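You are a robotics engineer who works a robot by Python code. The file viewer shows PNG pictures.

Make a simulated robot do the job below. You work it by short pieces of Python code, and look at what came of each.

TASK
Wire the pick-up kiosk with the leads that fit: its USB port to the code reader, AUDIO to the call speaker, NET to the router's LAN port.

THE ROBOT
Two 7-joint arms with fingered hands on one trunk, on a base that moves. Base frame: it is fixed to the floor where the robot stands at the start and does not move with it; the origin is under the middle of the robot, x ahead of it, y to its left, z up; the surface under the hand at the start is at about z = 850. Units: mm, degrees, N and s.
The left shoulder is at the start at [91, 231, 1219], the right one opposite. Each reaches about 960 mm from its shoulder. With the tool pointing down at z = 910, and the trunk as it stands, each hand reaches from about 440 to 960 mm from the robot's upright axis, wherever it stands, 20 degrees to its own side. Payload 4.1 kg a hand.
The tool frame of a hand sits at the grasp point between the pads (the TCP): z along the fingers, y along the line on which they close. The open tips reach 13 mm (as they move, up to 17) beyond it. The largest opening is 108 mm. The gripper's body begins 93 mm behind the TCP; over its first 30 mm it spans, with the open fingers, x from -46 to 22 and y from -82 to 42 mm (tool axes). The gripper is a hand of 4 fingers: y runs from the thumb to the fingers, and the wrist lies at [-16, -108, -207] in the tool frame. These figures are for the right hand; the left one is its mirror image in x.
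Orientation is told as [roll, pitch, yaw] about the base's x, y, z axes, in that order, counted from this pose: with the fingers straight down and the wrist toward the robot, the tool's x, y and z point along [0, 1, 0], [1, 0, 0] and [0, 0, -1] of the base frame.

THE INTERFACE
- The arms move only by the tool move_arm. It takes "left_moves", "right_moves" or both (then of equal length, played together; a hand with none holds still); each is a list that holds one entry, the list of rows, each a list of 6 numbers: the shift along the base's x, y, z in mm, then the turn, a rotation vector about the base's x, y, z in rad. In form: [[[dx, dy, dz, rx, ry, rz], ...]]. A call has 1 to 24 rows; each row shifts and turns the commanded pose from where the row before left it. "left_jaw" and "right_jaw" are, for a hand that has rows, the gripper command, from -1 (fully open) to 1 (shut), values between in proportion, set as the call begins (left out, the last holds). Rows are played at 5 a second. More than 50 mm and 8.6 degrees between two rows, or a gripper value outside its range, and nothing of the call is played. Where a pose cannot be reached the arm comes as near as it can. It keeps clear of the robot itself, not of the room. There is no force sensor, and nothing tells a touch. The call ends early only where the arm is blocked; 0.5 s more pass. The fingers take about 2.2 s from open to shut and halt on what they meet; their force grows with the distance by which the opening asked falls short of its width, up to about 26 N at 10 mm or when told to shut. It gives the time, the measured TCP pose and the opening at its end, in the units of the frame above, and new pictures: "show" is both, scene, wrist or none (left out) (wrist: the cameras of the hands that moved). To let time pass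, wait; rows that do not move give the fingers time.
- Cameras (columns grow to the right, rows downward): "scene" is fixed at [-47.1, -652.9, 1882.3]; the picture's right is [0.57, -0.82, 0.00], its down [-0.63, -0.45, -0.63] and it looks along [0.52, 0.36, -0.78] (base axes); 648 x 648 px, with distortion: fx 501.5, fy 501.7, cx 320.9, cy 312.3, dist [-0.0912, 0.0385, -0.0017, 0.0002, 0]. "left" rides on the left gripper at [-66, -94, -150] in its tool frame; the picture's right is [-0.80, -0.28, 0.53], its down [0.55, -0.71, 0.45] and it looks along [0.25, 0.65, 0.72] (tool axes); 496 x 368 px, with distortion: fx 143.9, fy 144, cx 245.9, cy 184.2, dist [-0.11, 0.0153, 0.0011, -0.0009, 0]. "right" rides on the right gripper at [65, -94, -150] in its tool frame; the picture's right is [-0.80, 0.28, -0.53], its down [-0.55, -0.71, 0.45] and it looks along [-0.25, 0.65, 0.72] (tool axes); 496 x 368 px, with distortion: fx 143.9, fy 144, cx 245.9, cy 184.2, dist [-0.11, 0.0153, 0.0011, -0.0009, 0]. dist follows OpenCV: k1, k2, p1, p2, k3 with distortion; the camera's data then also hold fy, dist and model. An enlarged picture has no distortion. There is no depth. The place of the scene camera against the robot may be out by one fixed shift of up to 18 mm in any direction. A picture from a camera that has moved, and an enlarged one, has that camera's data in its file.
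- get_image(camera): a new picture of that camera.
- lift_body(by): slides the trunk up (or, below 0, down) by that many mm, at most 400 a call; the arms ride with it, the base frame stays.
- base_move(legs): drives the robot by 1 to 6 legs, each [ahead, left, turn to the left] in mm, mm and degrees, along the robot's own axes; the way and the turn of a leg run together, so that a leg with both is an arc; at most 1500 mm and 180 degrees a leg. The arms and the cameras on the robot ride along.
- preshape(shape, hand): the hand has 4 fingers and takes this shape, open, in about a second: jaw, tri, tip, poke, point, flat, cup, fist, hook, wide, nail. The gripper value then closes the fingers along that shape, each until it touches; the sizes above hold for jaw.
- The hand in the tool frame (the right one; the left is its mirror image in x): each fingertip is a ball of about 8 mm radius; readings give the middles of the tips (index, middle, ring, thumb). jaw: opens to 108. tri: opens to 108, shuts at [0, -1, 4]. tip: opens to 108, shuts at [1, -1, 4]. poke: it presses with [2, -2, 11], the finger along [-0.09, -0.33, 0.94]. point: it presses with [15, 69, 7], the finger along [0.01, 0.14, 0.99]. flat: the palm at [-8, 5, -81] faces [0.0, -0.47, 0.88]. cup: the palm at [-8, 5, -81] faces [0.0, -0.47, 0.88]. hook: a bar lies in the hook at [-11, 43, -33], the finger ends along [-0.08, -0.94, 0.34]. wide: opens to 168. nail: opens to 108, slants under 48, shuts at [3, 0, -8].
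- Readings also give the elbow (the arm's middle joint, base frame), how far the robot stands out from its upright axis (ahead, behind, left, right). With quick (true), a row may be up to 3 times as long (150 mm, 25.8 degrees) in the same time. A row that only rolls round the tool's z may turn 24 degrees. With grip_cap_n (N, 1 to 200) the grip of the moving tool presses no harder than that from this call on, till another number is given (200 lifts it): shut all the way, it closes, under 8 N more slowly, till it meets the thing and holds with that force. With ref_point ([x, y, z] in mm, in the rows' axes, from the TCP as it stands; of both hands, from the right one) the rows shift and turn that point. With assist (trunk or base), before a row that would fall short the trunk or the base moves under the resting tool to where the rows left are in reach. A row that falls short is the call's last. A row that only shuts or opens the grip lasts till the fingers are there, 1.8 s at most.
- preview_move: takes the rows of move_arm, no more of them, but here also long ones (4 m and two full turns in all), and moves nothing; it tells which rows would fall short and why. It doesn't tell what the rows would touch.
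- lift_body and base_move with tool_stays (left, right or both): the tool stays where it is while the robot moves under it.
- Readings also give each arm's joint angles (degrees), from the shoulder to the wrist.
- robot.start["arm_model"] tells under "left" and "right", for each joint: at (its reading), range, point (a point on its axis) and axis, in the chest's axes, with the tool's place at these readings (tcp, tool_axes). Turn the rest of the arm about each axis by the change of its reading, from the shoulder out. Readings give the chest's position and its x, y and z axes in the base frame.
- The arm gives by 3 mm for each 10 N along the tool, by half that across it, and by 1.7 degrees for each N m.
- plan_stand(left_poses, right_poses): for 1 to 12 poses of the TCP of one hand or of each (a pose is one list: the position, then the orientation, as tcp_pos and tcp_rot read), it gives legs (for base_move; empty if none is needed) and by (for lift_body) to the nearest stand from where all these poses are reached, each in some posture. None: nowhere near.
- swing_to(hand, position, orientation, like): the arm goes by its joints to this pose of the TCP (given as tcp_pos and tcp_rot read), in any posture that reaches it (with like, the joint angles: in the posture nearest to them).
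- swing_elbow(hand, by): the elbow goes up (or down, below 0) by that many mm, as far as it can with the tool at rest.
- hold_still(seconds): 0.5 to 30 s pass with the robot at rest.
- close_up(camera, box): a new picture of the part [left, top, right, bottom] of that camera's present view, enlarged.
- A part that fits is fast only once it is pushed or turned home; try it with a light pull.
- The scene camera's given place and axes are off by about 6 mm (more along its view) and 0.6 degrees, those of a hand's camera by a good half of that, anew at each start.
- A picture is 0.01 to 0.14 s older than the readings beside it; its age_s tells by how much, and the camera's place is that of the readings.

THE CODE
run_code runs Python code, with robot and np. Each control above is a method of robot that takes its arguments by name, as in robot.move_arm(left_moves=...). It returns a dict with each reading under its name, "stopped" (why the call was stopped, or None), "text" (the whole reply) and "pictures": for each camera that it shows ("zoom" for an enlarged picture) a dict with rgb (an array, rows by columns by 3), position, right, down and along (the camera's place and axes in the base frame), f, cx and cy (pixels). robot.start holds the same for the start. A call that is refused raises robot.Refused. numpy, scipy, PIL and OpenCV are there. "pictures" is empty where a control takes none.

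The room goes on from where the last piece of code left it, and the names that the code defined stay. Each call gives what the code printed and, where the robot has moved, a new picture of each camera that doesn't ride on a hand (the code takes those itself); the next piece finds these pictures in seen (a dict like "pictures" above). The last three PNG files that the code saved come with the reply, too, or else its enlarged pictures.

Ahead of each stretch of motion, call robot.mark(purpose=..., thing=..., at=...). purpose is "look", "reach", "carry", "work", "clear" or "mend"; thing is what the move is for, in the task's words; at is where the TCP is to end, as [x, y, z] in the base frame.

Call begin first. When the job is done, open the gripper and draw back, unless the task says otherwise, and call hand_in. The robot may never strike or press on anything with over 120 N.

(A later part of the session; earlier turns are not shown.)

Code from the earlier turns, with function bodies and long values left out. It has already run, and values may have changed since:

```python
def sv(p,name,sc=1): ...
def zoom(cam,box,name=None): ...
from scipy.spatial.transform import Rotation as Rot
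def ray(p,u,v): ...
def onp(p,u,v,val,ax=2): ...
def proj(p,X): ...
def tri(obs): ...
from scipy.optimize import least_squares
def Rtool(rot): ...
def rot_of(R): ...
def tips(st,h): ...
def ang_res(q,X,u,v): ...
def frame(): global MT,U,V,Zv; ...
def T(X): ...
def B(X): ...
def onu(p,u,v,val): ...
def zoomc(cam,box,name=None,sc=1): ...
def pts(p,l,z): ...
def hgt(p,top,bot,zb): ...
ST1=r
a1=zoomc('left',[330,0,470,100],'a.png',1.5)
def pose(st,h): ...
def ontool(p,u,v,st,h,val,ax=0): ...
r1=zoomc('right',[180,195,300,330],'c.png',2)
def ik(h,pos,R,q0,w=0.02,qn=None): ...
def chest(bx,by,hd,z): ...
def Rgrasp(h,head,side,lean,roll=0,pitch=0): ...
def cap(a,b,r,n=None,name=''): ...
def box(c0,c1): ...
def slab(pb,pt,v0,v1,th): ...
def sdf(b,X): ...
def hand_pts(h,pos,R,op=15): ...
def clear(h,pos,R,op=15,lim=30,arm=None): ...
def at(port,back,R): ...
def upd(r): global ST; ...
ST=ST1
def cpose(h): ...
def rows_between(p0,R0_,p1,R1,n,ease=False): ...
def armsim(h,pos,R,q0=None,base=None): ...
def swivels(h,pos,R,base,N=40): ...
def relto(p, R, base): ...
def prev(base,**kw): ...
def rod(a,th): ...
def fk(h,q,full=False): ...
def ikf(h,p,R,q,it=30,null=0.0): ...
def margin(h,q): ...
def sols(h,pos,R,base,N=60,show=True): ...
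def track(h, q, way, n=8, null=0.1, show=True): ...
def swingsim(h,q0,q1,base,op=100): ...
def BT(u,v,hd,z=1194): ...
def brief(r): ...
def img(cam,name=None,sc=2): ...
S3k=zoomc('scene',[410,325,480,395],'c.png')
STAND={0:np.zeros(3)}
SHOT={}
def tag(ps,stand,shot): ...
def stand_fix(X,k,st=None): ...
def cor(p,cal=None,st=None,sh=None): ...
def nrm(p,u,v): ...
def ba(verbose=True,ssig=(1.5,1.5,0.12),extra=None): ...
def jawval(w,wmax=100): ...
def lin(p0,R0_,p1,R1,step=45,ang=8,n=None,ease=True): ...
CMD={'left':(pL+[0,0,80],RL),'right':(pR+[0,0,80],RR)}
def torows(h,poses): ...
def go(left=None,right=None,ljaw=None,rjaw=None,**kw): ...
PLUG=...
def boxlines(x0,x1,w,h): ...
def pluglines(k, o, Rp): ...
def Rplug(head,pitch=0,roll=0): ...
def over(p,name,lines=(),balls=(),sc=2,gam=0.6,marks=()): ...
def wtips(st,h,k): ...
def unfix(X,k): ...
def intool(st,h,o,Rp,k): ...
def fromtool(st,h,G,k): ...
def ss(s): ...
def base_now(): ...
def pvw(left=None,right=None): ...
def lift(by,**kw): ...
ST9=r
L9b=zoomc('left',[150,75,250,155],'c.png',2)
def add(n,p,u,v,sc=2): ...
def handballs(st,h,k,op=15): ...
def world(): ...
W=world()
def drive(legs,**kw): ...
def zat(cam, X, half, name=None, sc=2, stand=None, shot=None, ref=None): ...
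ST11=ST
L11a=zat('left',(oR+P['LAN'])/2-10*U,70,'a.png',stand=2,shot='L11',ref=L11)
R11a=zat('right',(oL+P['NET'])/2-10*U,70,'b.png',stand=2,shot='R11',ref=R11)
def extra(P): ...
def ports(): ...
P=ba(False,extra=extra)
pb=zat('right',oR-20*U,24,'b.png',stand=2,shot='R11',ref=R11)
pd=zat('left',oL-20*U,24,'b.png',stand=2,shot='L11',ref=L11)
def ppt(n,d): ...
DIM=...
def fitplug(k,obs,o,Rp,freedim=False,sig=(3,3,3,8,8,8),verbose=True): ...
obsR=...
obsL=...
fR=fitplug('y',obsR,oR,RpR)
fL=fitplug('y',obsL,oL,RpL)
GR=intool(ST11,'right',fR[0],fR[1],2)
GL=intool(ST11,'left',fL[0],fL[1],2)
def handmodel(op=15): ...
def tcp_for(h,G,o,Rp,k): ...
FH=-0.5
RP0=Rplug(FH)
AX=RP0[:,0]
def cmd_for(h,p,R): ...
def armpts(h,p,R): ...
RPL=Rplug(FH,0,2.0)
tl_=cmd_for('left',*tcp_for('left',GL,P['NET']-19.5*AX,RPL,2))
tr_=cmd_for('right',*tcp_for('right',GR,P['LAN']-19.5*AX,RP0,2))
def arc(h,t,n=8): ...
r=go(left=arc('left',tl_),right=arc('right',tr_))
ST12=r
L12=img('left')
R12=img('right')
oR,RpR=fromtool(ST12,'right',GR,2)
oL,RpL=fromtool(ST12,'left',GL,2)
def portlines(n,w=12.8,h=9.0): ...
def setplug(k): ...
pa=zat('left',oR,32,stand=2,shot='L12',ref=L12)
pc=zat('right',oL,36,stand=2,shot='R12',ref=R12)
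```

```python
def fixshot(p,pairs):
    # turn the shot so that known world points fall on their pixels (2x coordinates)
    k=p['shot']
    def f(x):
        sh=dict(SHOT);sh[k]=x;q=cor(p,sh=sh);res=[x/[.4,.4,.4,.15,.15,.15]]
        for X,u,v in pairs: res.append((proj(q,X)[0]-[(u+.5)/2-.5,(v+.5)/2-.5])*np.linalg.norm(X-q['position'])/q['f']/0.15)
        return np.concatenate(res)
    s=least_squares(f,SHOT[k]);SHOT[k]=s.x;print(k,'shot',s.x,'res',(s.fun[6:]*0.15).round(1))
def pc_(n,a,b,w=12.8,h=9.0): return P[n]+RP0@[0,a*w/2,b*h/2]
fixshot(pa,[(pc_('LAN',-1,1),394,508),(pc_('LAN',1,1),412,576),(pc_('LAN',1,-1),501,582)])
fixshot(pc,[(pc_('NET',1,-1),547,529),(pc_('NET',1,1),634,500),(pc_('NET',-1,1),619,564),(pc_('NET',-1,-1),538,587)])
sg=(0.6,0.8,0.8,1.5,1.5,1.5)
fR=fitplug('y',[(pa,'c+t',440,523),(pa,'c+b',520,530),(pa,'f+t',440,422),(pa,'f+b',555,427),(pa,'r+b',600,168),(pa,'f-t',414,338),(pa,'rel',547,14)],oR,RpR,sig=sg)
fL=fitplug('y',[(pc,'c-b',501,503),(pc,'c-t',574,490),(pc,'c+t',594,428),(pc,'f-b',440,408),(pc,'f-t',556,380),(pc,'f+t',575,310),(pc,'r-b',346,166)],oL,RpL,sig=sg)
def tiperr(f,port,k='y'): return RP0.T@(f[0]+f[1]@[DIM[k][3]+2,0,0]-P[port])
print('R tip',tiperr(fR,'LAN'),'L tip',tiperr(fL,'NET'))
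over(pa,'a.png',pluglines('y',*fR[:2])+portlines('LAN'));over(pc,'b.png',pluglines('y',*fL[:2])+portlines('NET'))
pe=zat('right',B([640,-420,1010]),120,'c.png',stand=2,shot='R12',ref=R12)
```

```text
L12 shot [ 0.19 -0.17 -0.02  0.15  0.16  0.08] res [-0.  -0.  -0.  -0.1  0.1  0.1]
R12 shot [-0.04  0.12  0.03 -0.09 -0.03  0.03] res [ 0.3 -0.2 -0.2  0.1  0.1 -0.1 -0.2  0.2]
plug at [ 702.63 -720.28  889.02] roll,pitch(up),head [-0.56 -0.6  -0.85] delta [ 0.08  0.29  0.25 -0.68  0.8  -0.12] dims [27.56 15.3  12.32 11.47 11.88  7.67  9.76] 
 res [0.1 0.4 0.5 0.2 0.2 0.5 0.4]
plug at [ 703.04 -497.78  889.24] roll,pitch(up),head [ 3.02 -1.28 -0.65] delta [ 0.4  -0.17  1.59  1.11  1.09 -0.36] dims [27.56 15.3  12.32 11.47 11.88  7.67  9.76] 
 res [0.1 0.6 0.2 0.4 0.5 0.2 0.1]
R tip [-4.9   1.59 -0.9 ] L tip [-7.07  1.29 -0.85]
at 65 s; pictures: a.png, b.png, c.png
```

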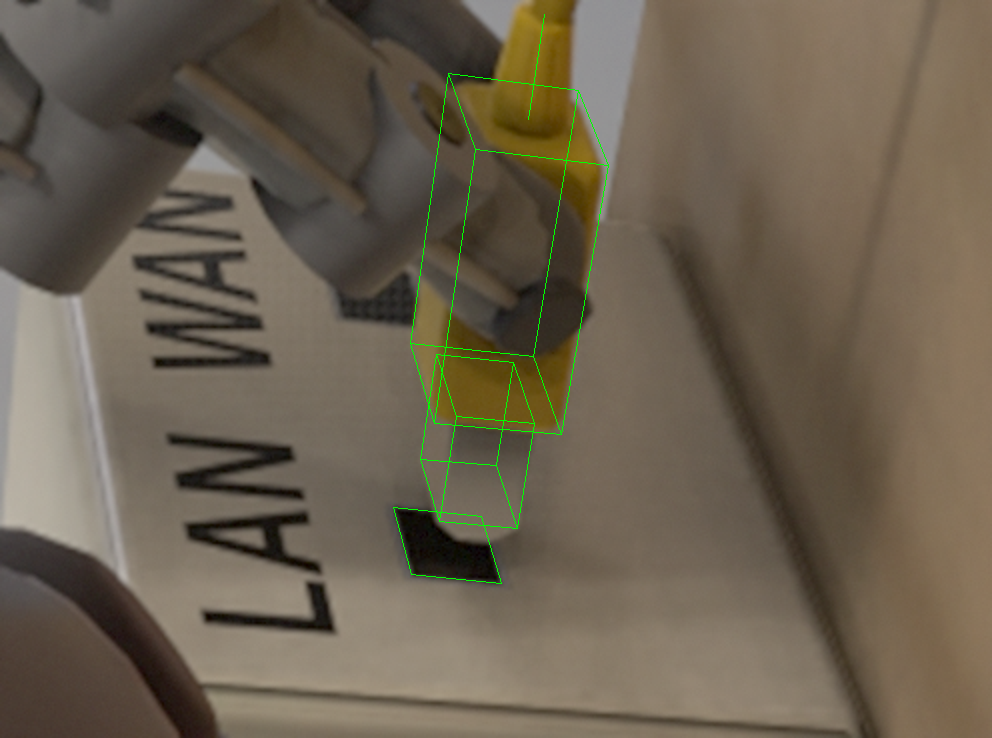

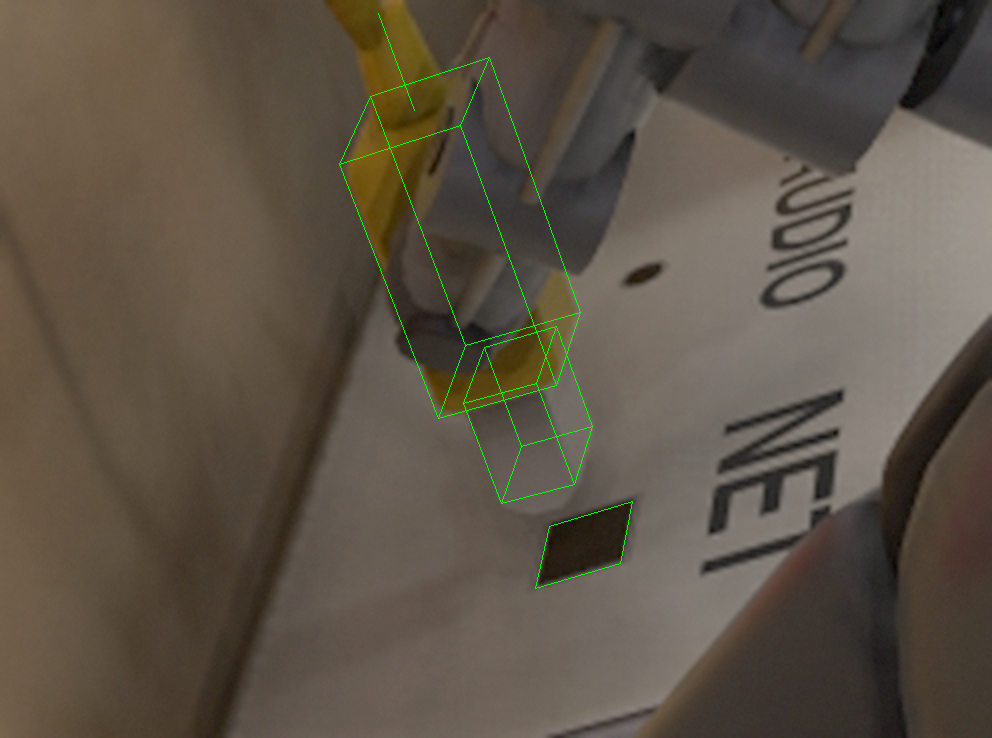

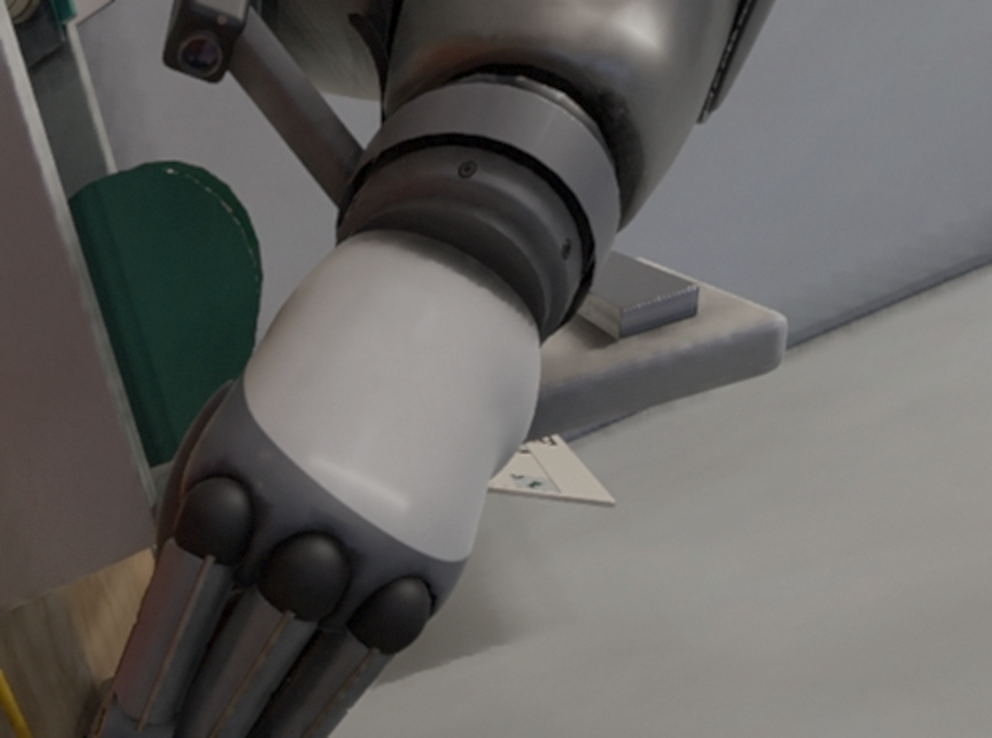

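```python
pl,Rl=cpose('left');ph=pl+20.5*AX
for s_ in np.linspace(0,1,6):
    c=np.array([16,-57,-138.])*(1-s_)+np.array([16,-109,-206.])*s_
    print(c,T(ph+Rl@c),'dist to lid',sdf(W['lid'],T(ph+Rl@c)).round(1))
q=np.array(ST['left_joint angles']);cp,Rc=np.array(ST['chest position']),np.array(ST['chest axes']).T
print('axis6',T(Rc@fk('left',q,True)[3][5]))
S12b=zoomc('scene',[360,305,450,395])
ring=[];a7=Rl@np.array([0,0.607,0.795]);e1=Rl[:,0];e2=np.cross(a7,e1);t,_=stand_fix(pl,2)
for c,rr in (((16,-62,-144),33),((16,-74,-160),33),((16,-80,-168),40)):
    pts_=[t+Rl@np.array(c)+rr*(np.cos(a)*e1+np.sin(a)*e2) for a in np.linspace(0,2*np.pi,25)];ring+=list(zip(pts_[:-1],pts_[1:]))
    print(c,rr,'min gap at home',sdf(W['lid'],T(np.array(pts_)+20.5*AX)).min())
over(S12b,'a.png',ring+[(B([633.5,-402.5,927]),B([661,-402.5,1091]))],sc=1.5)
over(pe,'b.png',ring+[(B([633.5,-402.5,927]),B([661,-402.5,1091])),(B([641.5,-402.5,926]),B([669,-402.5,1090]))])
```

```text
[  16.  -57. -138.] [ 628.78 -435.43 1008.45] dist to lid 37.6
[  16.   -67.4 -151.6] [ 620.28 -424.57 1018.6 ] dist to lid 35.8
[  16.   -77.8 -165.2] [ 611.79 -413.72 1028.76] dist to lid 39.9
[  16.   -88.2 -178.8] [ 603.29 -402.87 1038.91] dist to lid 48.3
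[  16.   -98.6 -192.4] [ 594.8  -392.01 1049.07] dist to lid 58.4
[  16. -109. -206.] [ 586.3  -381.16 1059.22] dist to lid 68.4
axis6 [-0.54  0.31 -0.78]
(16, -62, -144) 33 min gap at home 4.535710127996158
(16, -74, -160) 33 min gap at home 8.05531811412538
(16, -80, -168) 40 min gap at home 8.328612058418383
at 65 s; pictures: a.png, b.png
```

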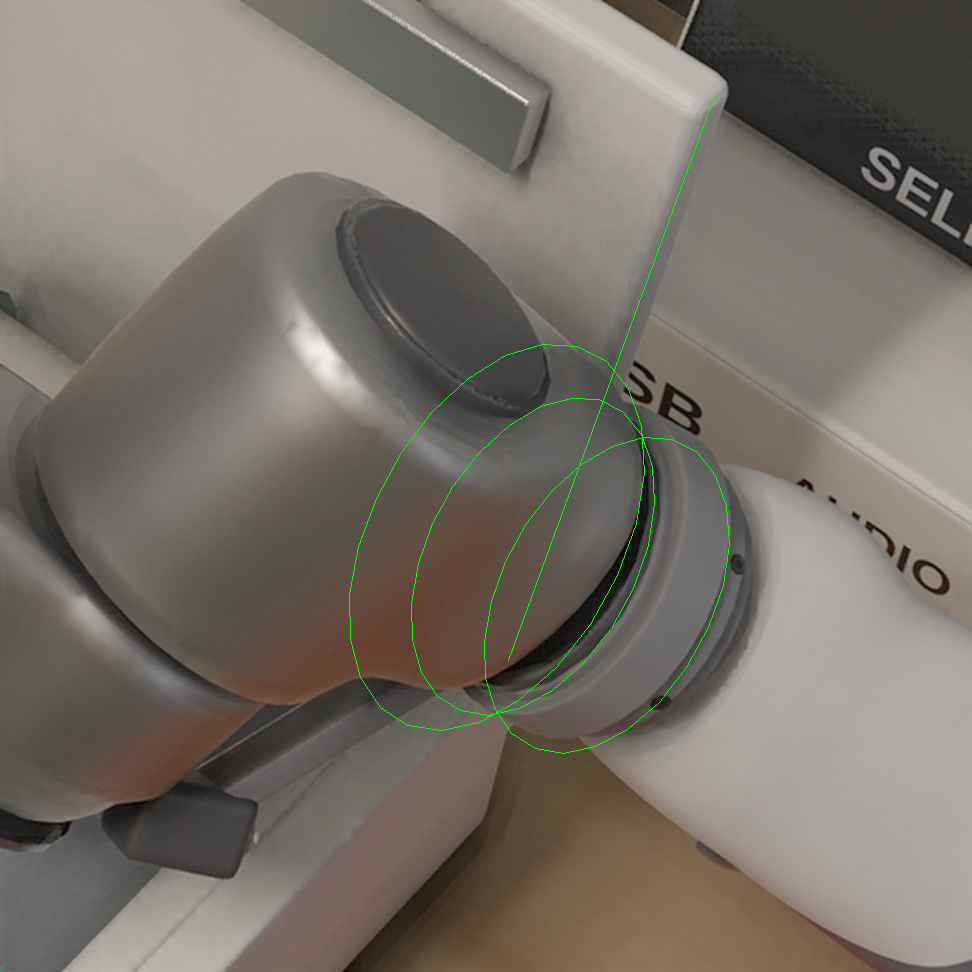

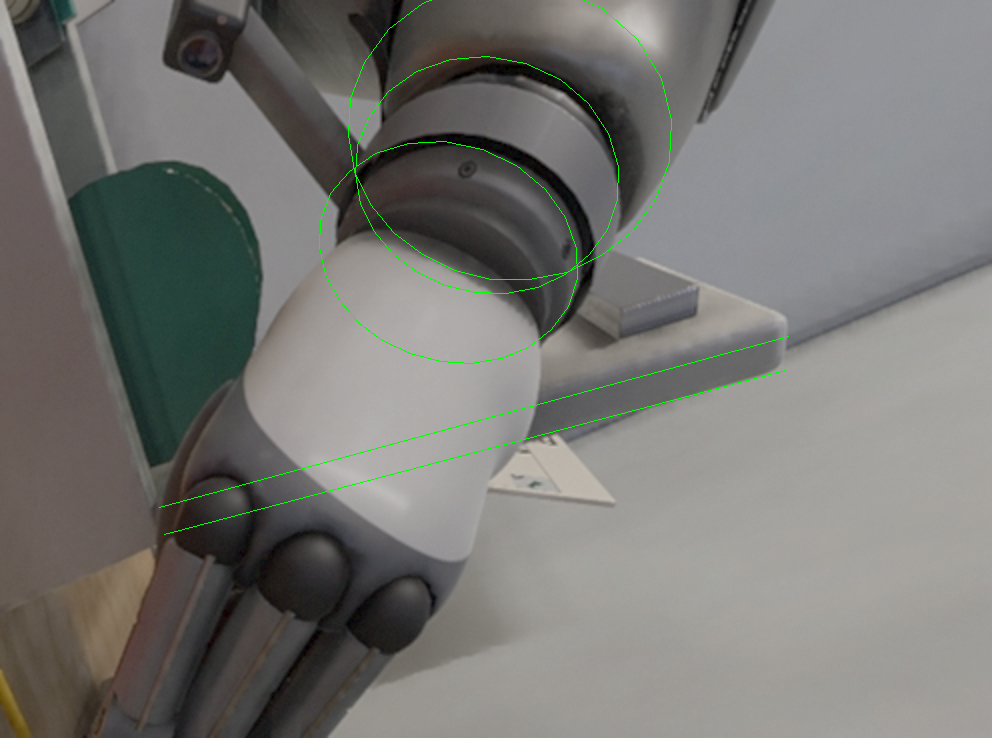

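```python
robot.mark(purpose='work',thing='network lead into NET and LAN',at=list(ph))
def rot_about(pose_,c,w):
    Rw=Rot.from_rotvec(np.radians(w)).as_matrix();return c+Rw@(pose_[0]-c),Rw@pose_[1]
tipL=fL[0]+13.5*fL[1][:,0]
cl=rot_about(CMD['left'],tipL,-RP0[:,1]*1.3)
l0=(cl[0]+RP0@[3.5,-1.3,0.85],cl[1]);r0=(CMD['right'][0]+RP0@[1.5,-1.6,0.9],CMD['right'][1])
def push(c,ds): return [(c[0]+AX*d,c[1]) for d in ds]
r=go(left=push(l0,[0,0.5,2,4,6,8,9.5]),right=push(r0,[0,0.5,2,4,6,8,9.5]))
ST13=r
def look(k,shot):
    global L_,R_,pa,pc
    L_=img('left');R_=img('right');tag([L_],k,'L'+shot);tag([R_],k,'R'+shot)
look(2,'13')
pa=zat('left',P['LAN']-12*AX,32,'a.png',stand=2,shot='L13',ref=L_);pc=zat('right',P['NET']-12*AX,36,'b.png',stand=2,shot='R13',ref=R_)
```

```text
err left [-1.3  -1.16 -0.12] [-0.04 -0.12  0.19]
 err right [-1.24 -1.4   0.81] [-0.09 -0.01 -0.11]
t=67.3 stopped=None base=[-35.7, -609.1, -7.7] chestz=1198.5
 left: T=[ 697.01 -498.77  894.1 ] rot=[41.8, -1.1, -98.9] w=8.2 tip q=[69.7, 61.8, -97.7, 112.3, 6.9, -16.6, 22.2] el=[ 412. -111. 1182.] tips=[-0.9, 11.8, 4.0],[-0.4, -13.0, 2.9]
 right: T=[ 689.48 -722.38  896.7 ] rot=[-28.8, -5.5, 85.5] w=8.3 tip q=[82.5, 59.6, -111.6, 102.6, -6.0, 3.4, 51.9] el=[  428. -1089.  1240.] tips=[0.8, 14.5, 5.4],[0.0, -12.6, 3.3]
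 >> ["left joints allow a turn about the tool's z of: [50.0, -150.0]", "right joints allow a turn about the tool's z of: [180.0, -270.0]"]
at 67 s; pictures: scene, a.png, b.png
```

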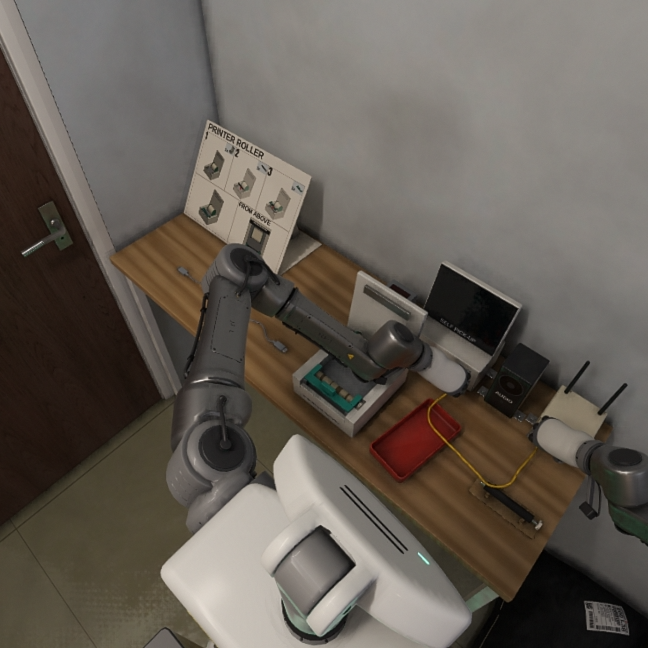

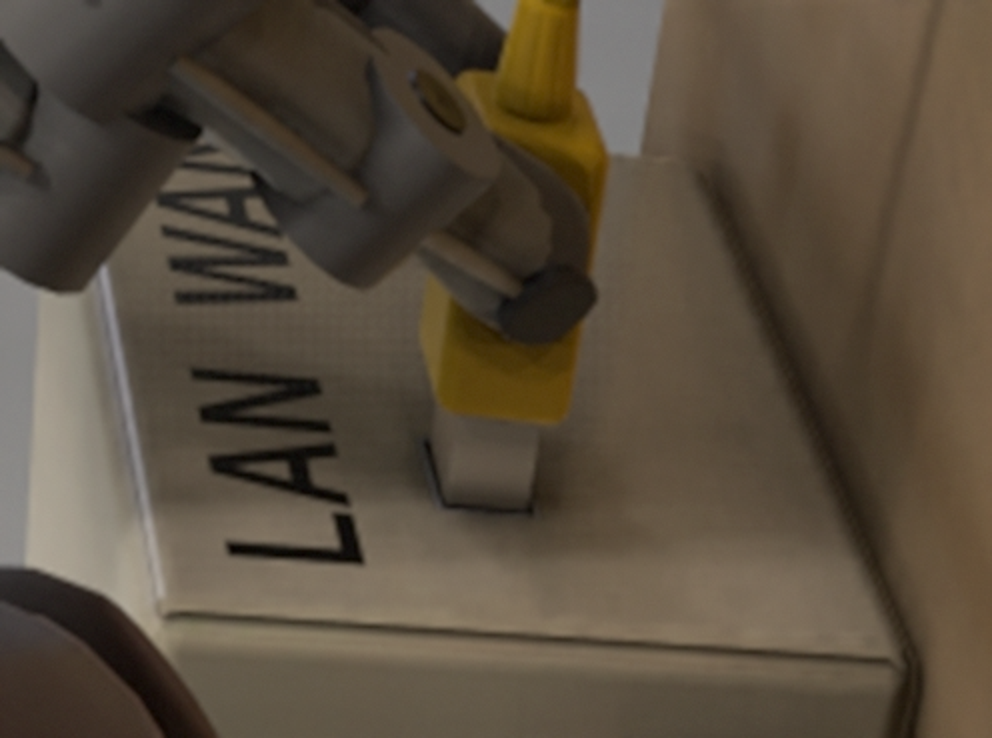

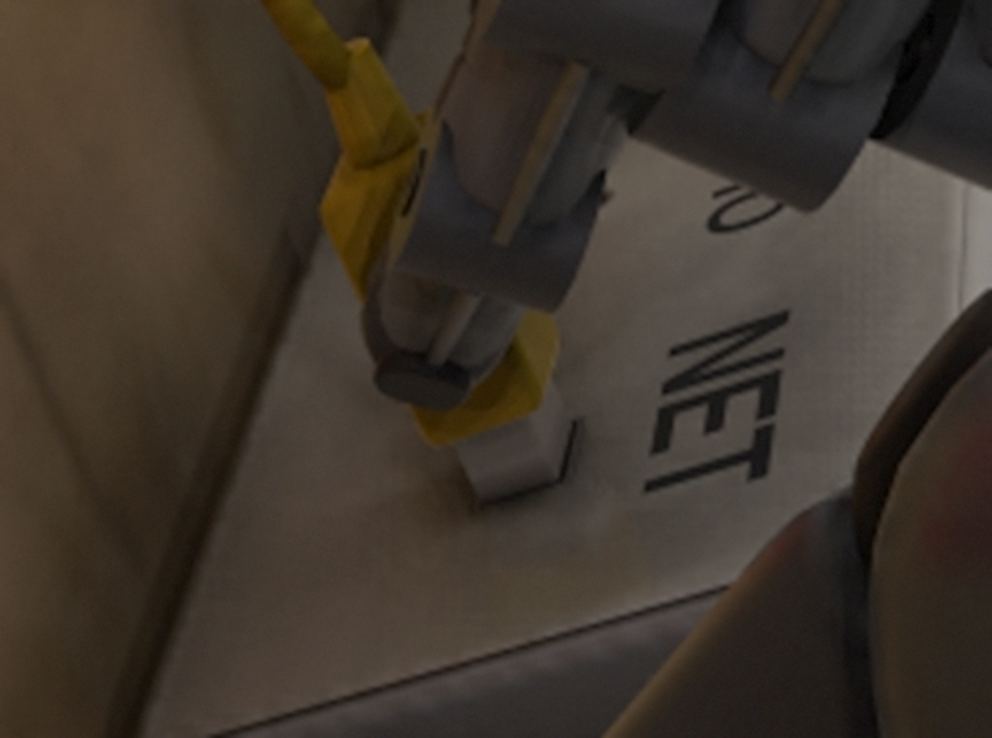

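```python
r=go(left=push(CMD['left'],[1.6,3.2,4.8,6.4,8,9.2,10,10]),right=push(CMD['right'],[2,4,6,8,10,11.2,12,12]))
ST14=r
look(2,'14')
pa=zat('left',P['LAN']-12*AX,32,'a.png',stand=2,shot='L14',ref=L_);pc=zat('right',P['NET']-12*AX,36,'b.png',stand=2,shot='R14',ref=R_)
```

```text
err left [-5.21  0.2   1.58] [-0.02 -0.03  0.19]
 err right [-4.52 -0.09  2.61] [-0.18  0.1   0.1 ]
t=69.5 stopped=None base=[-35.5, -609.2, -7.7] chestz=1197.7
 left: T=[ 703.1 -497.5  895.8] rot=[41.7, -1.1, -98.9] w=8.1 tip q=[70.5, 61.2, -98.2, 110.8, 7.9, -15.5, 22.0] el=[ 414. -117. 1182.] tips=[-0.9, 11.8, 4.0],[-0.4, -13.0, 2.9]
 right: T=[ 698.19 -721.18  898.5 ] rot=[-28.7, -5.4, 85.7] w=7.3 tip q=[82.9, 58.6, -111.7, 100.2, -5.2, 5.3, 51.8] el=[  430. -1081.  1238.] tips=[-0.2, 14.4, 5.1],[0.8, -10.7, 2.4]
 >> ["left joints allow a turn about the tool's z of: [50.0, -150.0]", "right joints allow a turn about the tool's z of: [180.0, -260.0]"]
at 69 s; pictures: scene, a.png, b.png
```

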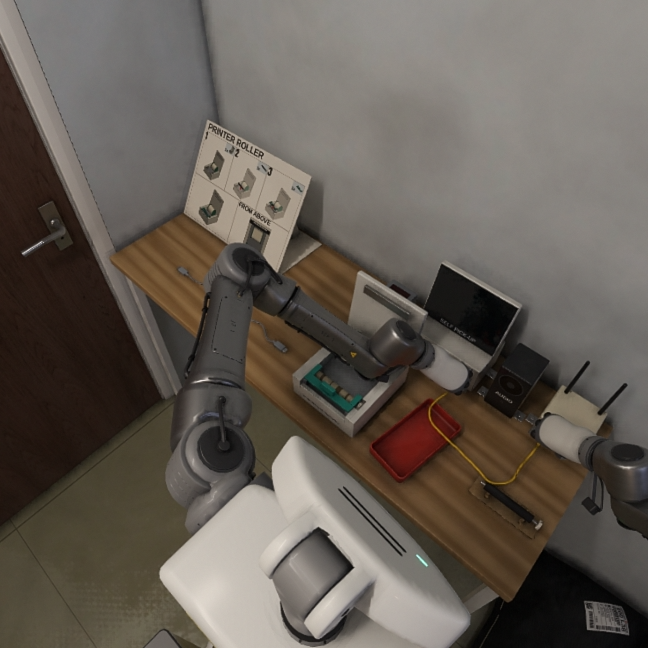

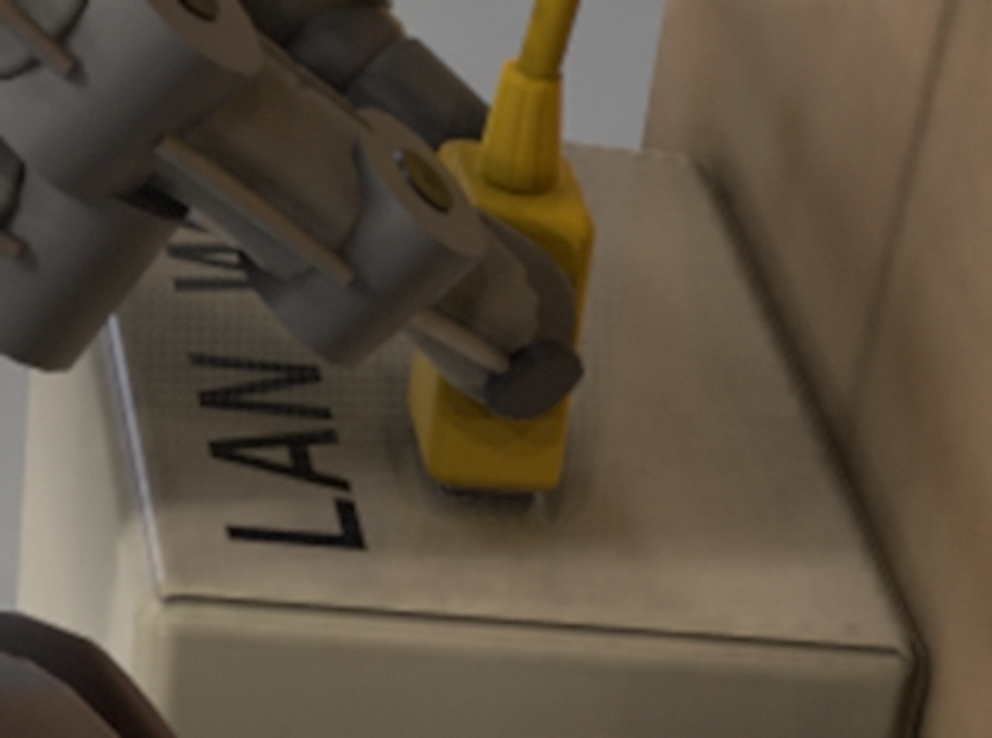

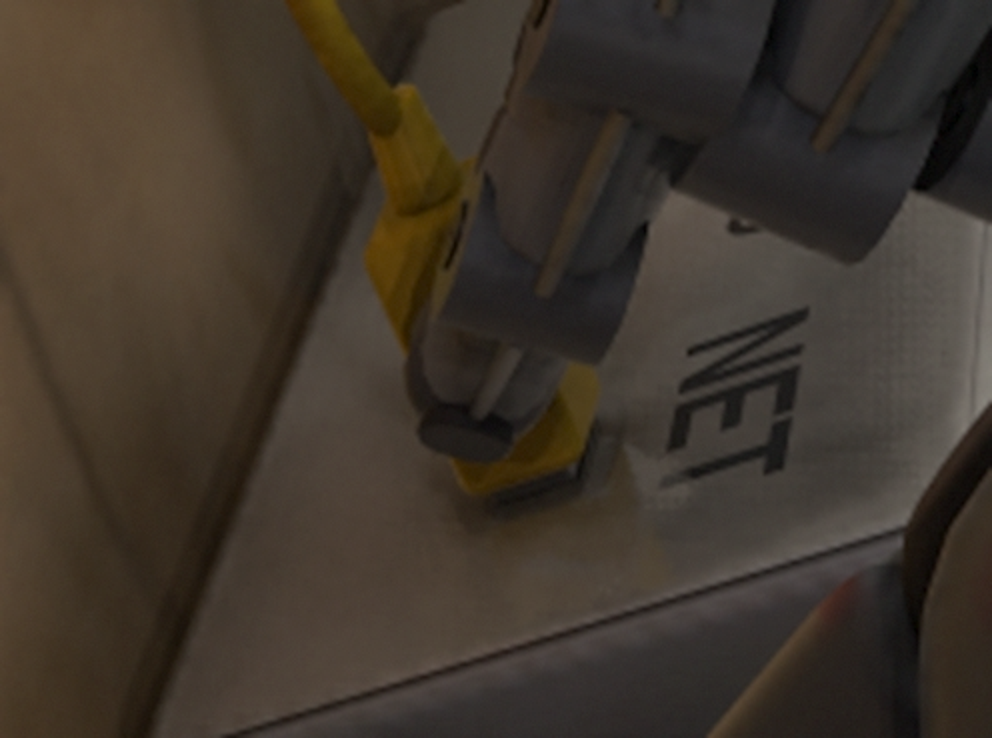

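```python
def pushv(c,ds): return [(c[0]+RP0@np.array(d,float),c[1]) for d in ds]
r=go(left=pushv(CMD['left'],[(1,-0.4,-0.7),(2,-0.7,-1.3),(2.7,-0.8,-1.6),(2.7,-0.8,-1.6)]),right=pushv(CMD['right'],[(1,-0.3,-0.7),(2,-0.5,-1.3),(2.7,-0.6,-1.6),(2.7,-0.6,-1.6)]))
ST15=r
look(2,'15')
pa=zat('left',P['LAN']-12*AX,32,'a.png',stand=2,shot='L15',ref=L_);pc=zat('right',P['NET']-12*AX,36,'b.png',stand=2,shot='R15',ref=R_)
```

```text
err left [-5.04 -0.94  2.98] [-0.02 -0.03  0.19]
 err right [-6.11 -0.23  3.41] [-0.18  0.1   0.2 ]
 CMD reset
t=70.8 stopped=None base=[-35.6, -609.1, -7.7] chestz=1198.3
 left: T=[ 705.97 -499.46  895.6 ] rot=[41.7, -1.1, -98.9] w=8.2 tip q=[70.5, 60.8, -98.2, 110.2, 8.1, -15.3, 21.9] el=[ 416. -116. 1183.] tips=[-0.7, 11.5, 4.5],[-0.3, -14.2, 3.0]
 right: T=[ 699.3  -721.95  897.7 ] rot=[-28.7, -5.4, 85.8] w=7.3 tip q=[82.6, 58.4, -111.5, 99.5, -5.1, 5.7, 51.6] el=[  431. -1084.  1235.] tips=[-0.2, 14.4, 5.1],[0.8, -10.7, 2.4]
 >> ["left joints allow a turn about the tool's z of: [50.0, -150.0]", "right joints allow a turn about the tool's z of: [190.0, -260.0]"]
at 71 s; pictures: scene, a.png, b.png
```

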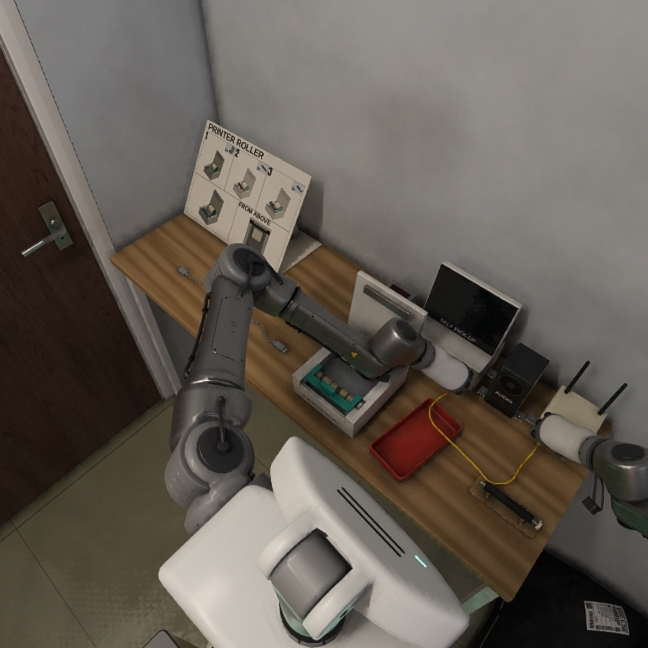

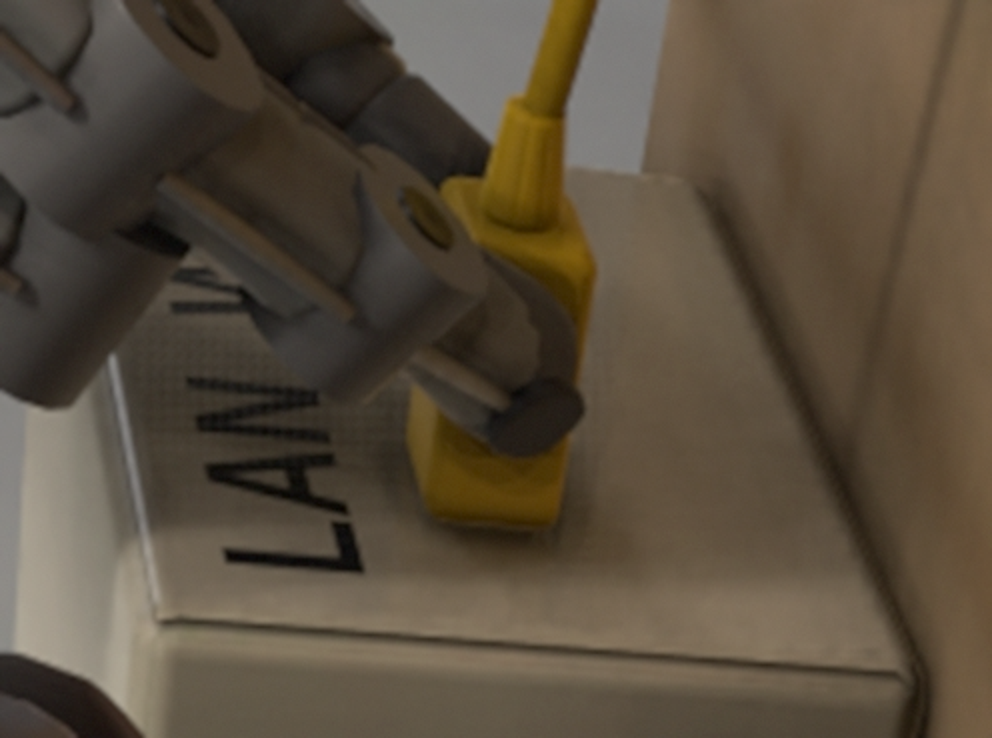

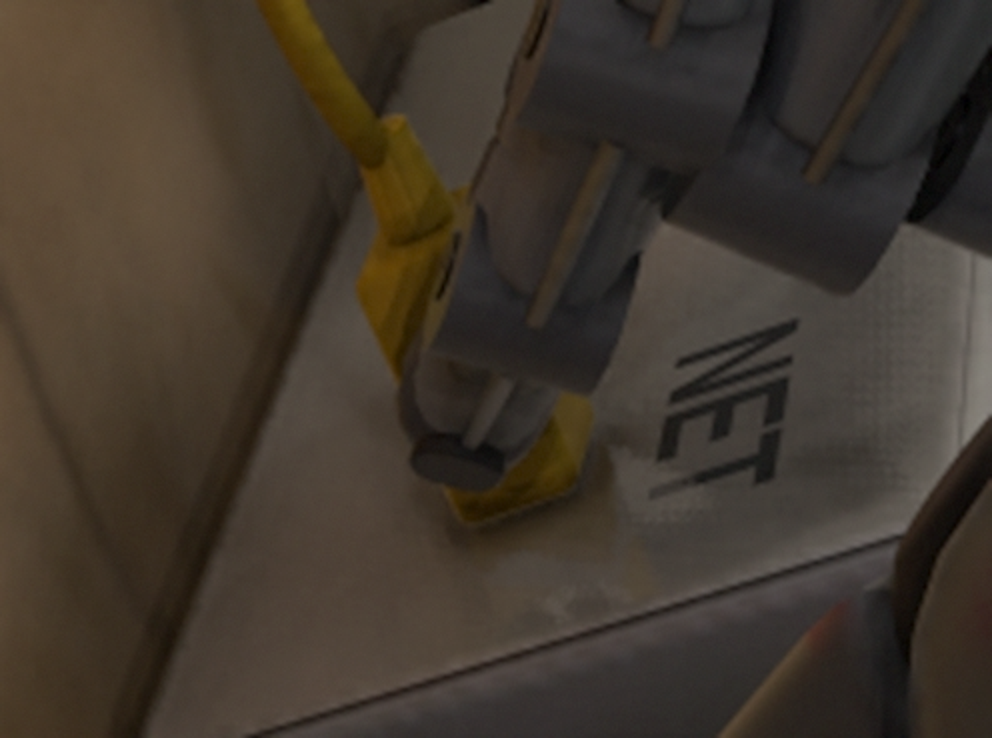

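```python
CMD['right']=(cpose('right')[0]-B([-6.11,-0.23,3.41]),Rot.from_rotvec(-np.radians([-0.18,0.1,0.2])).as_matrix()@cpose('right')[1])
def go(left=None,right=None,ljaw=None,rjaw=None,**kw):
    a={};n=max(len(left or []),len(right or []))
    for h,l,j in (('left',left,ljaw),('right',right,rjaw)):
        if l:
            l=list(l)+[l[-1]]*(n-len(l));a[h+'_moves']=[torows(h,l)]
            if j is not None: a[h+'_jaw']=j
    r=upd(robot.move_arm(**a,**kw))
    for h,l in (('left',left),('right',right)):
        if l:
            CMD[h]=l[-1];p,R=cpose(h);e=np.linalg.norm(p-l[-1][0]);print(' err',h,T(p-l[-1][0]),np.degrees(Rot.from_matrix(R@l[-1][1].T).as_rotvec()))
            if r['stopped'] or e>14: CMD[h]=(p,R);print(' CMD reset')
    brief(r);return r
r=go(left=pushv(CMD['left'],[(1.2,0,-0.3),(1.5,0,-0.4),(1.5,0,-0.4),(-2,0.1,1),(-5,0.2,2.2),(-5.6,0.2,2.4),(-5.6,0.2,2.4)]),right=pushv(CMD['right'],[(0.4,0,0),(0.5,0,0),(0.5,0,0),(-3,0.3,1.1),(-6,0.6,2.3),(-6.6,0.7,2.6),(-6.6,0.7,2.6)]))
ST16=r
look(2,'16')
pa=zat('left',P['LAN']-12*AX,32,'a.png',stand=2,shot='L16',ref=L_);pc=zat('right',P['NET']-12*AX,36,'b.png',stand=2,shot='R16',ref=R_)
```

```text
err left [ 0.03 -0.95  0.88] [-0.12 -0.01  0.19]
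 err right [-0.09 -2.07  0.21] [-0.29  0.01 -0.01]
t=72.7 stopped=None base=[-35.4, -609.2, -7.7] chestz=1198.8
 left: T=[ 705.43 -499.22  895.9 ] rot=[41.7, -1.2, -98.9] w=8.2 tip q=[70.3, 61.3, -97.9, 111.2, 7.6, -16.1, 21.9] el=[ 414. -115. 1183.] tips=[-0.8, 12.9, 4.5],[0.5, -13.0, 2.6]
 right: T=[ 698.73 -723.03  897.1 ] rot=[-28.8, -5.3, 85.6] w=7.4 tip q=[82.9, 59.0, -111.6, 101.0, -5.4, 4.6, 51.8] el=[  428. -1082.  1241.] tips=[1.8, 13.7, 4.2],[0.8, -10.7, 2.4]
 >> ["left joints allow a turn about the tool's z of: [50.0, -150.0]", "right joints allow a turn about the tool's z of: [180.0, -270.0]"]
at 73 s; pictures: scene, a.png, b.png
```

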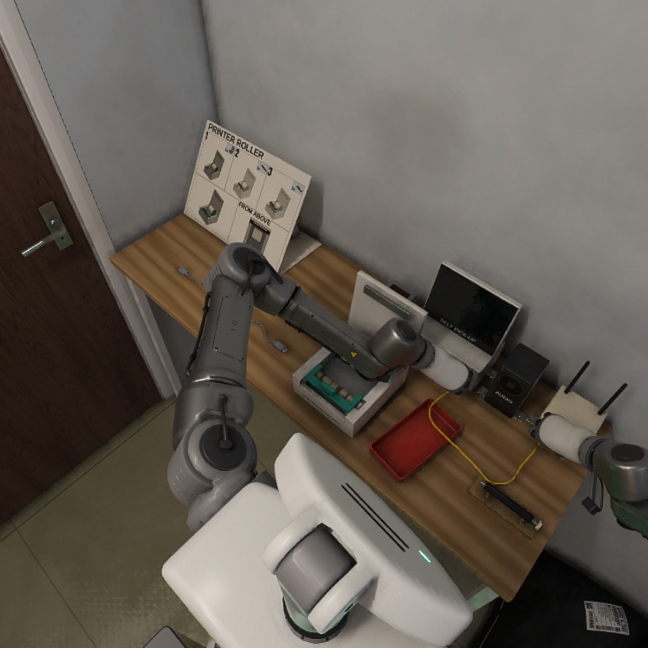

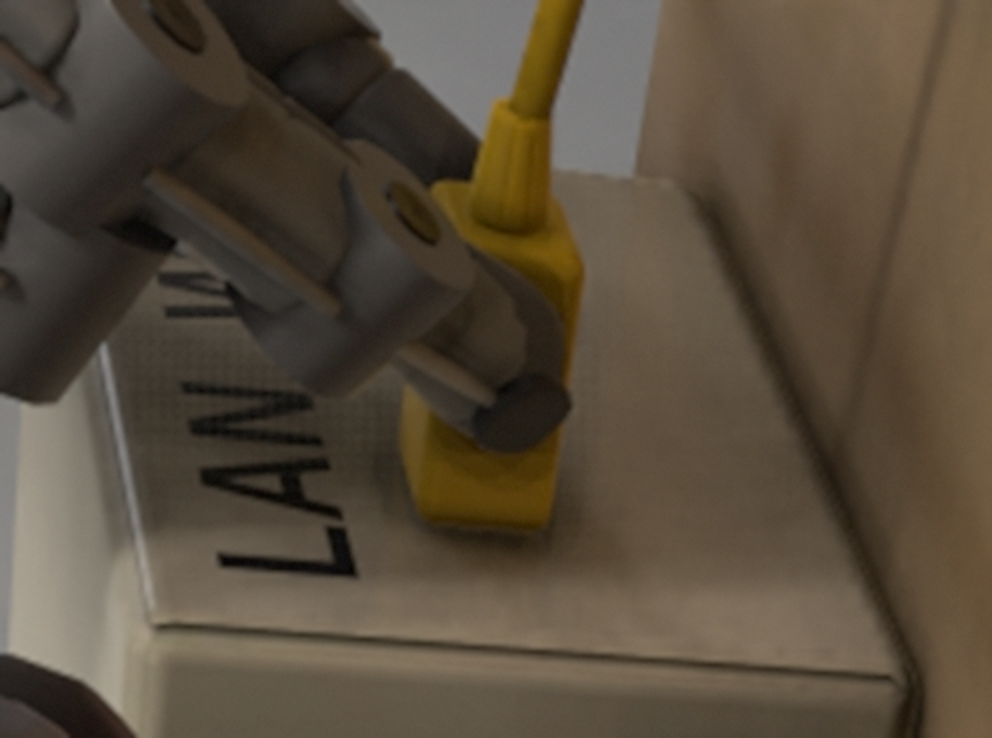

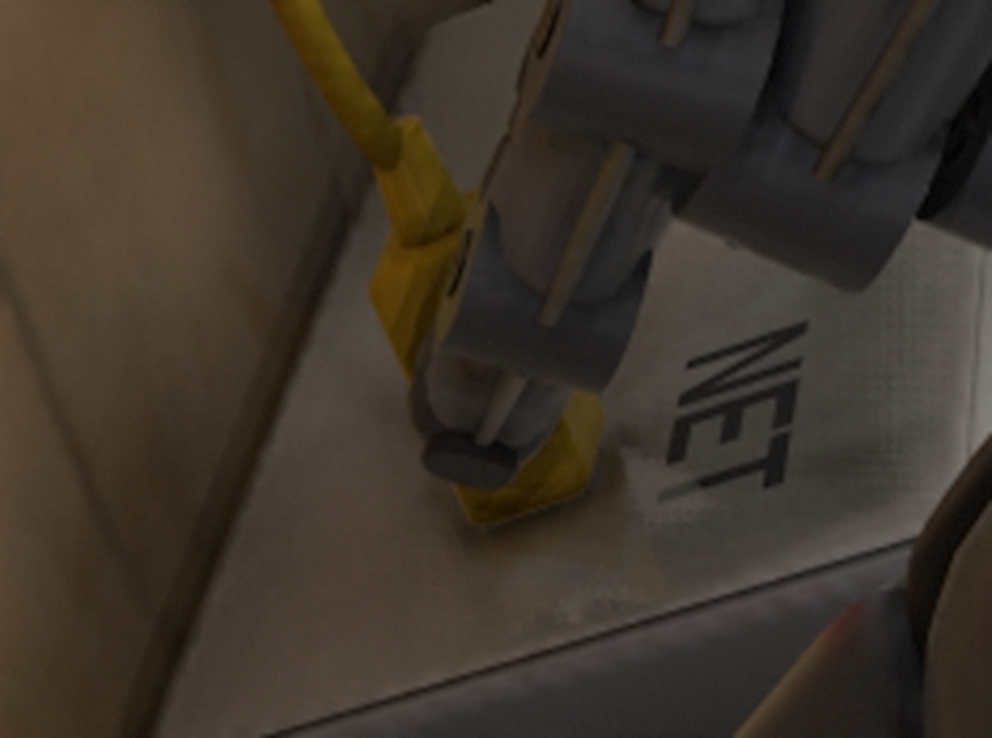

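```python
def totool(st,h,X,k):
    t,R=pose(st,h);t,Rz=stand_fix(t,k);return (Rz@R).T@(X-t)
for n,(a_,b_) in dict(IP=((480,328),(481,270)),MCP=((470,203),(566,170))).items():
    X,e=tri([(cor(a1),a_[0]/1.5,a_[1]/1.5),(cor(r1),b_[0]/2,b_[1]/2)]);print(n,totool(ST1,'right',X,0),e)
def toolray(p,u,v,st,h,k):
    o,d=ray(cor(p),u,v);a=totool(st,h,o,k);return a,totool(st,h,o+d,k)-a
for n,uv,zs in (('IP',(495,567),(-13,-16,-19)),('MCP',(810,570),(-42,-46,-50))):
    o,d=toolray(pb,uv[0]/2,uv[1]/2,ST11,'right',2);print(n,[o+d*(z-o[2])/d[2] for z in zs])
for n,uv,zs in (('IP',(541,605),(-13,-16,-19)),('MCP',(240,600),(-42,-46,-50))):
    o,d=toolray(pd,uv[0]/2,uv[1]/2,ST11,'left',2);print('L',n,[o+d*(z-o[2])/d[2] for z in zs])
# silhouette of the right hand from the left camera
for n,uv in dict(thB1=(400,213),thB2=(470,262),thB3=(535,345),MCP=(580,395),IP=(672,490),hyp=(190,392),hyp2=(150,345),ringK=(275,512),ringPIP=(525,645),idxK=(462,325)).items():
    o,d=toolray(L9b,uv[0]/2,uv[1]/2,ST9,'right',1);print(n,'dir',d,[ (o+d*(y-o[1])/d[1]).round(0) for y in (-40,-20,0,30)])
Lh=zat('left',cpose('right')[0]+cpose('right')[1]@[0,0,-70],110,stand=2,shot='L16',ref=L_);over(Lh,'a.png',balls=handballs(ST16,'right',2)[::2])
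Sh=zoomc('scene',[515,385,625,520]);over(Sh,'b.png',balls=handballs(ST16,'right',2)[::2],sc=1.5)
```

```text
IP [  5.11 -57.17 -21.01] [0.3, 0.3]
MCP [ 10.98 -46.52 -53.41] [0.4, 0.4]
IP [array([  7.76, -22.88, -13.  ]), array([  9.02, -24.54, -16.  ]), array([ 10.28, -26.19, -19.  ])]
MCP [array([  8.35, -32.45, -42.  ]), array([ 10.47, -34.9 , -46.  ]), array([ 12.6 , -37.36, -50.  ])]
L IP [array([ -7.9 , -23.39, -13.  ]), array([ -9.18, -24.95, -16.  ]), array([-10.46, -26.52, -19.  ])]
L MCP [array([ -8.58, -32.01, -42.  ]), array([-10.7 , -34.33, -46.  ]), array([-12.82, -36.65, -50.  ])]
thB1 dir [-0.21 -0.97  0.1 ] [array([  18.,  -40., -100.]), array([  22.,  -20., -102.]), array([  27.,    0., -104.]), array([  33.,   30., -107.])]
thB2 dir [-0.21 -0.97  0.15] [array([ 19., -40., -82.]), array([ 24., -20., -85.]), array([ 28.,   0., -88.]), array([ 34.,  30., -92.])]
thB3 dir [-0.23 -0.95  0.21] [array([ 12., -40., -58.]), array([ 17., -20., -63.]), array([ 22.,   0., -67.]), array([ 29.,  30., -73.])]
MCP dir [-0.23 -0.94  0.25] [array([  9., -40., -41.]), array([ 13., -20., -46.]), array([ 18.,   0., -52.]), array([ 26.,  30., -60.])]
IP dir [-0.24 -0.91  0.34] [array([  2., -40.,  -3.]), array([  7., -20., -11.]), array([ 13.,   0., -18.]), array([ 21.,  30., -29.])]
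hyp dir [-0.39 -0.92  0.04] [array([ -55.,  -40., -122.]), array([ -46.,  -20., -122.]), array([ -38.,    0., -123.]), array([ -25.,   30., -124.])]
hyp2 dir [-0.38 -0.93  0.01] [array([ -49.,  -40., -133.]), array([ -41.,  -20., -133.]), array([ -33.,    0., -134.]), array([ -21.,   30., -134.])]
ringK dir [-0.43 -0.9   0.11] [array([-73., -40., -92.]), array([-64., -20., -94.]), array([-54.,   0., -97.]), array([ -40.,   30., -100.])]
ringPIP dir [-0.4  -0.86  0.3 ] [array([-71., -40., -12.]), array([-61., -20., -19.]), array([-52.,   0., -26.]), array([-38.,  30., -36.])]
idxK dir [-0.25 -0.96  0.16] [array([  4., -40., -76.]), array([  9., -20., -79.]), array([ 15.,  -0., -83.]), array([ 22.,  30., -88.])]
at 73 s; pictures: a.png, b.png
```

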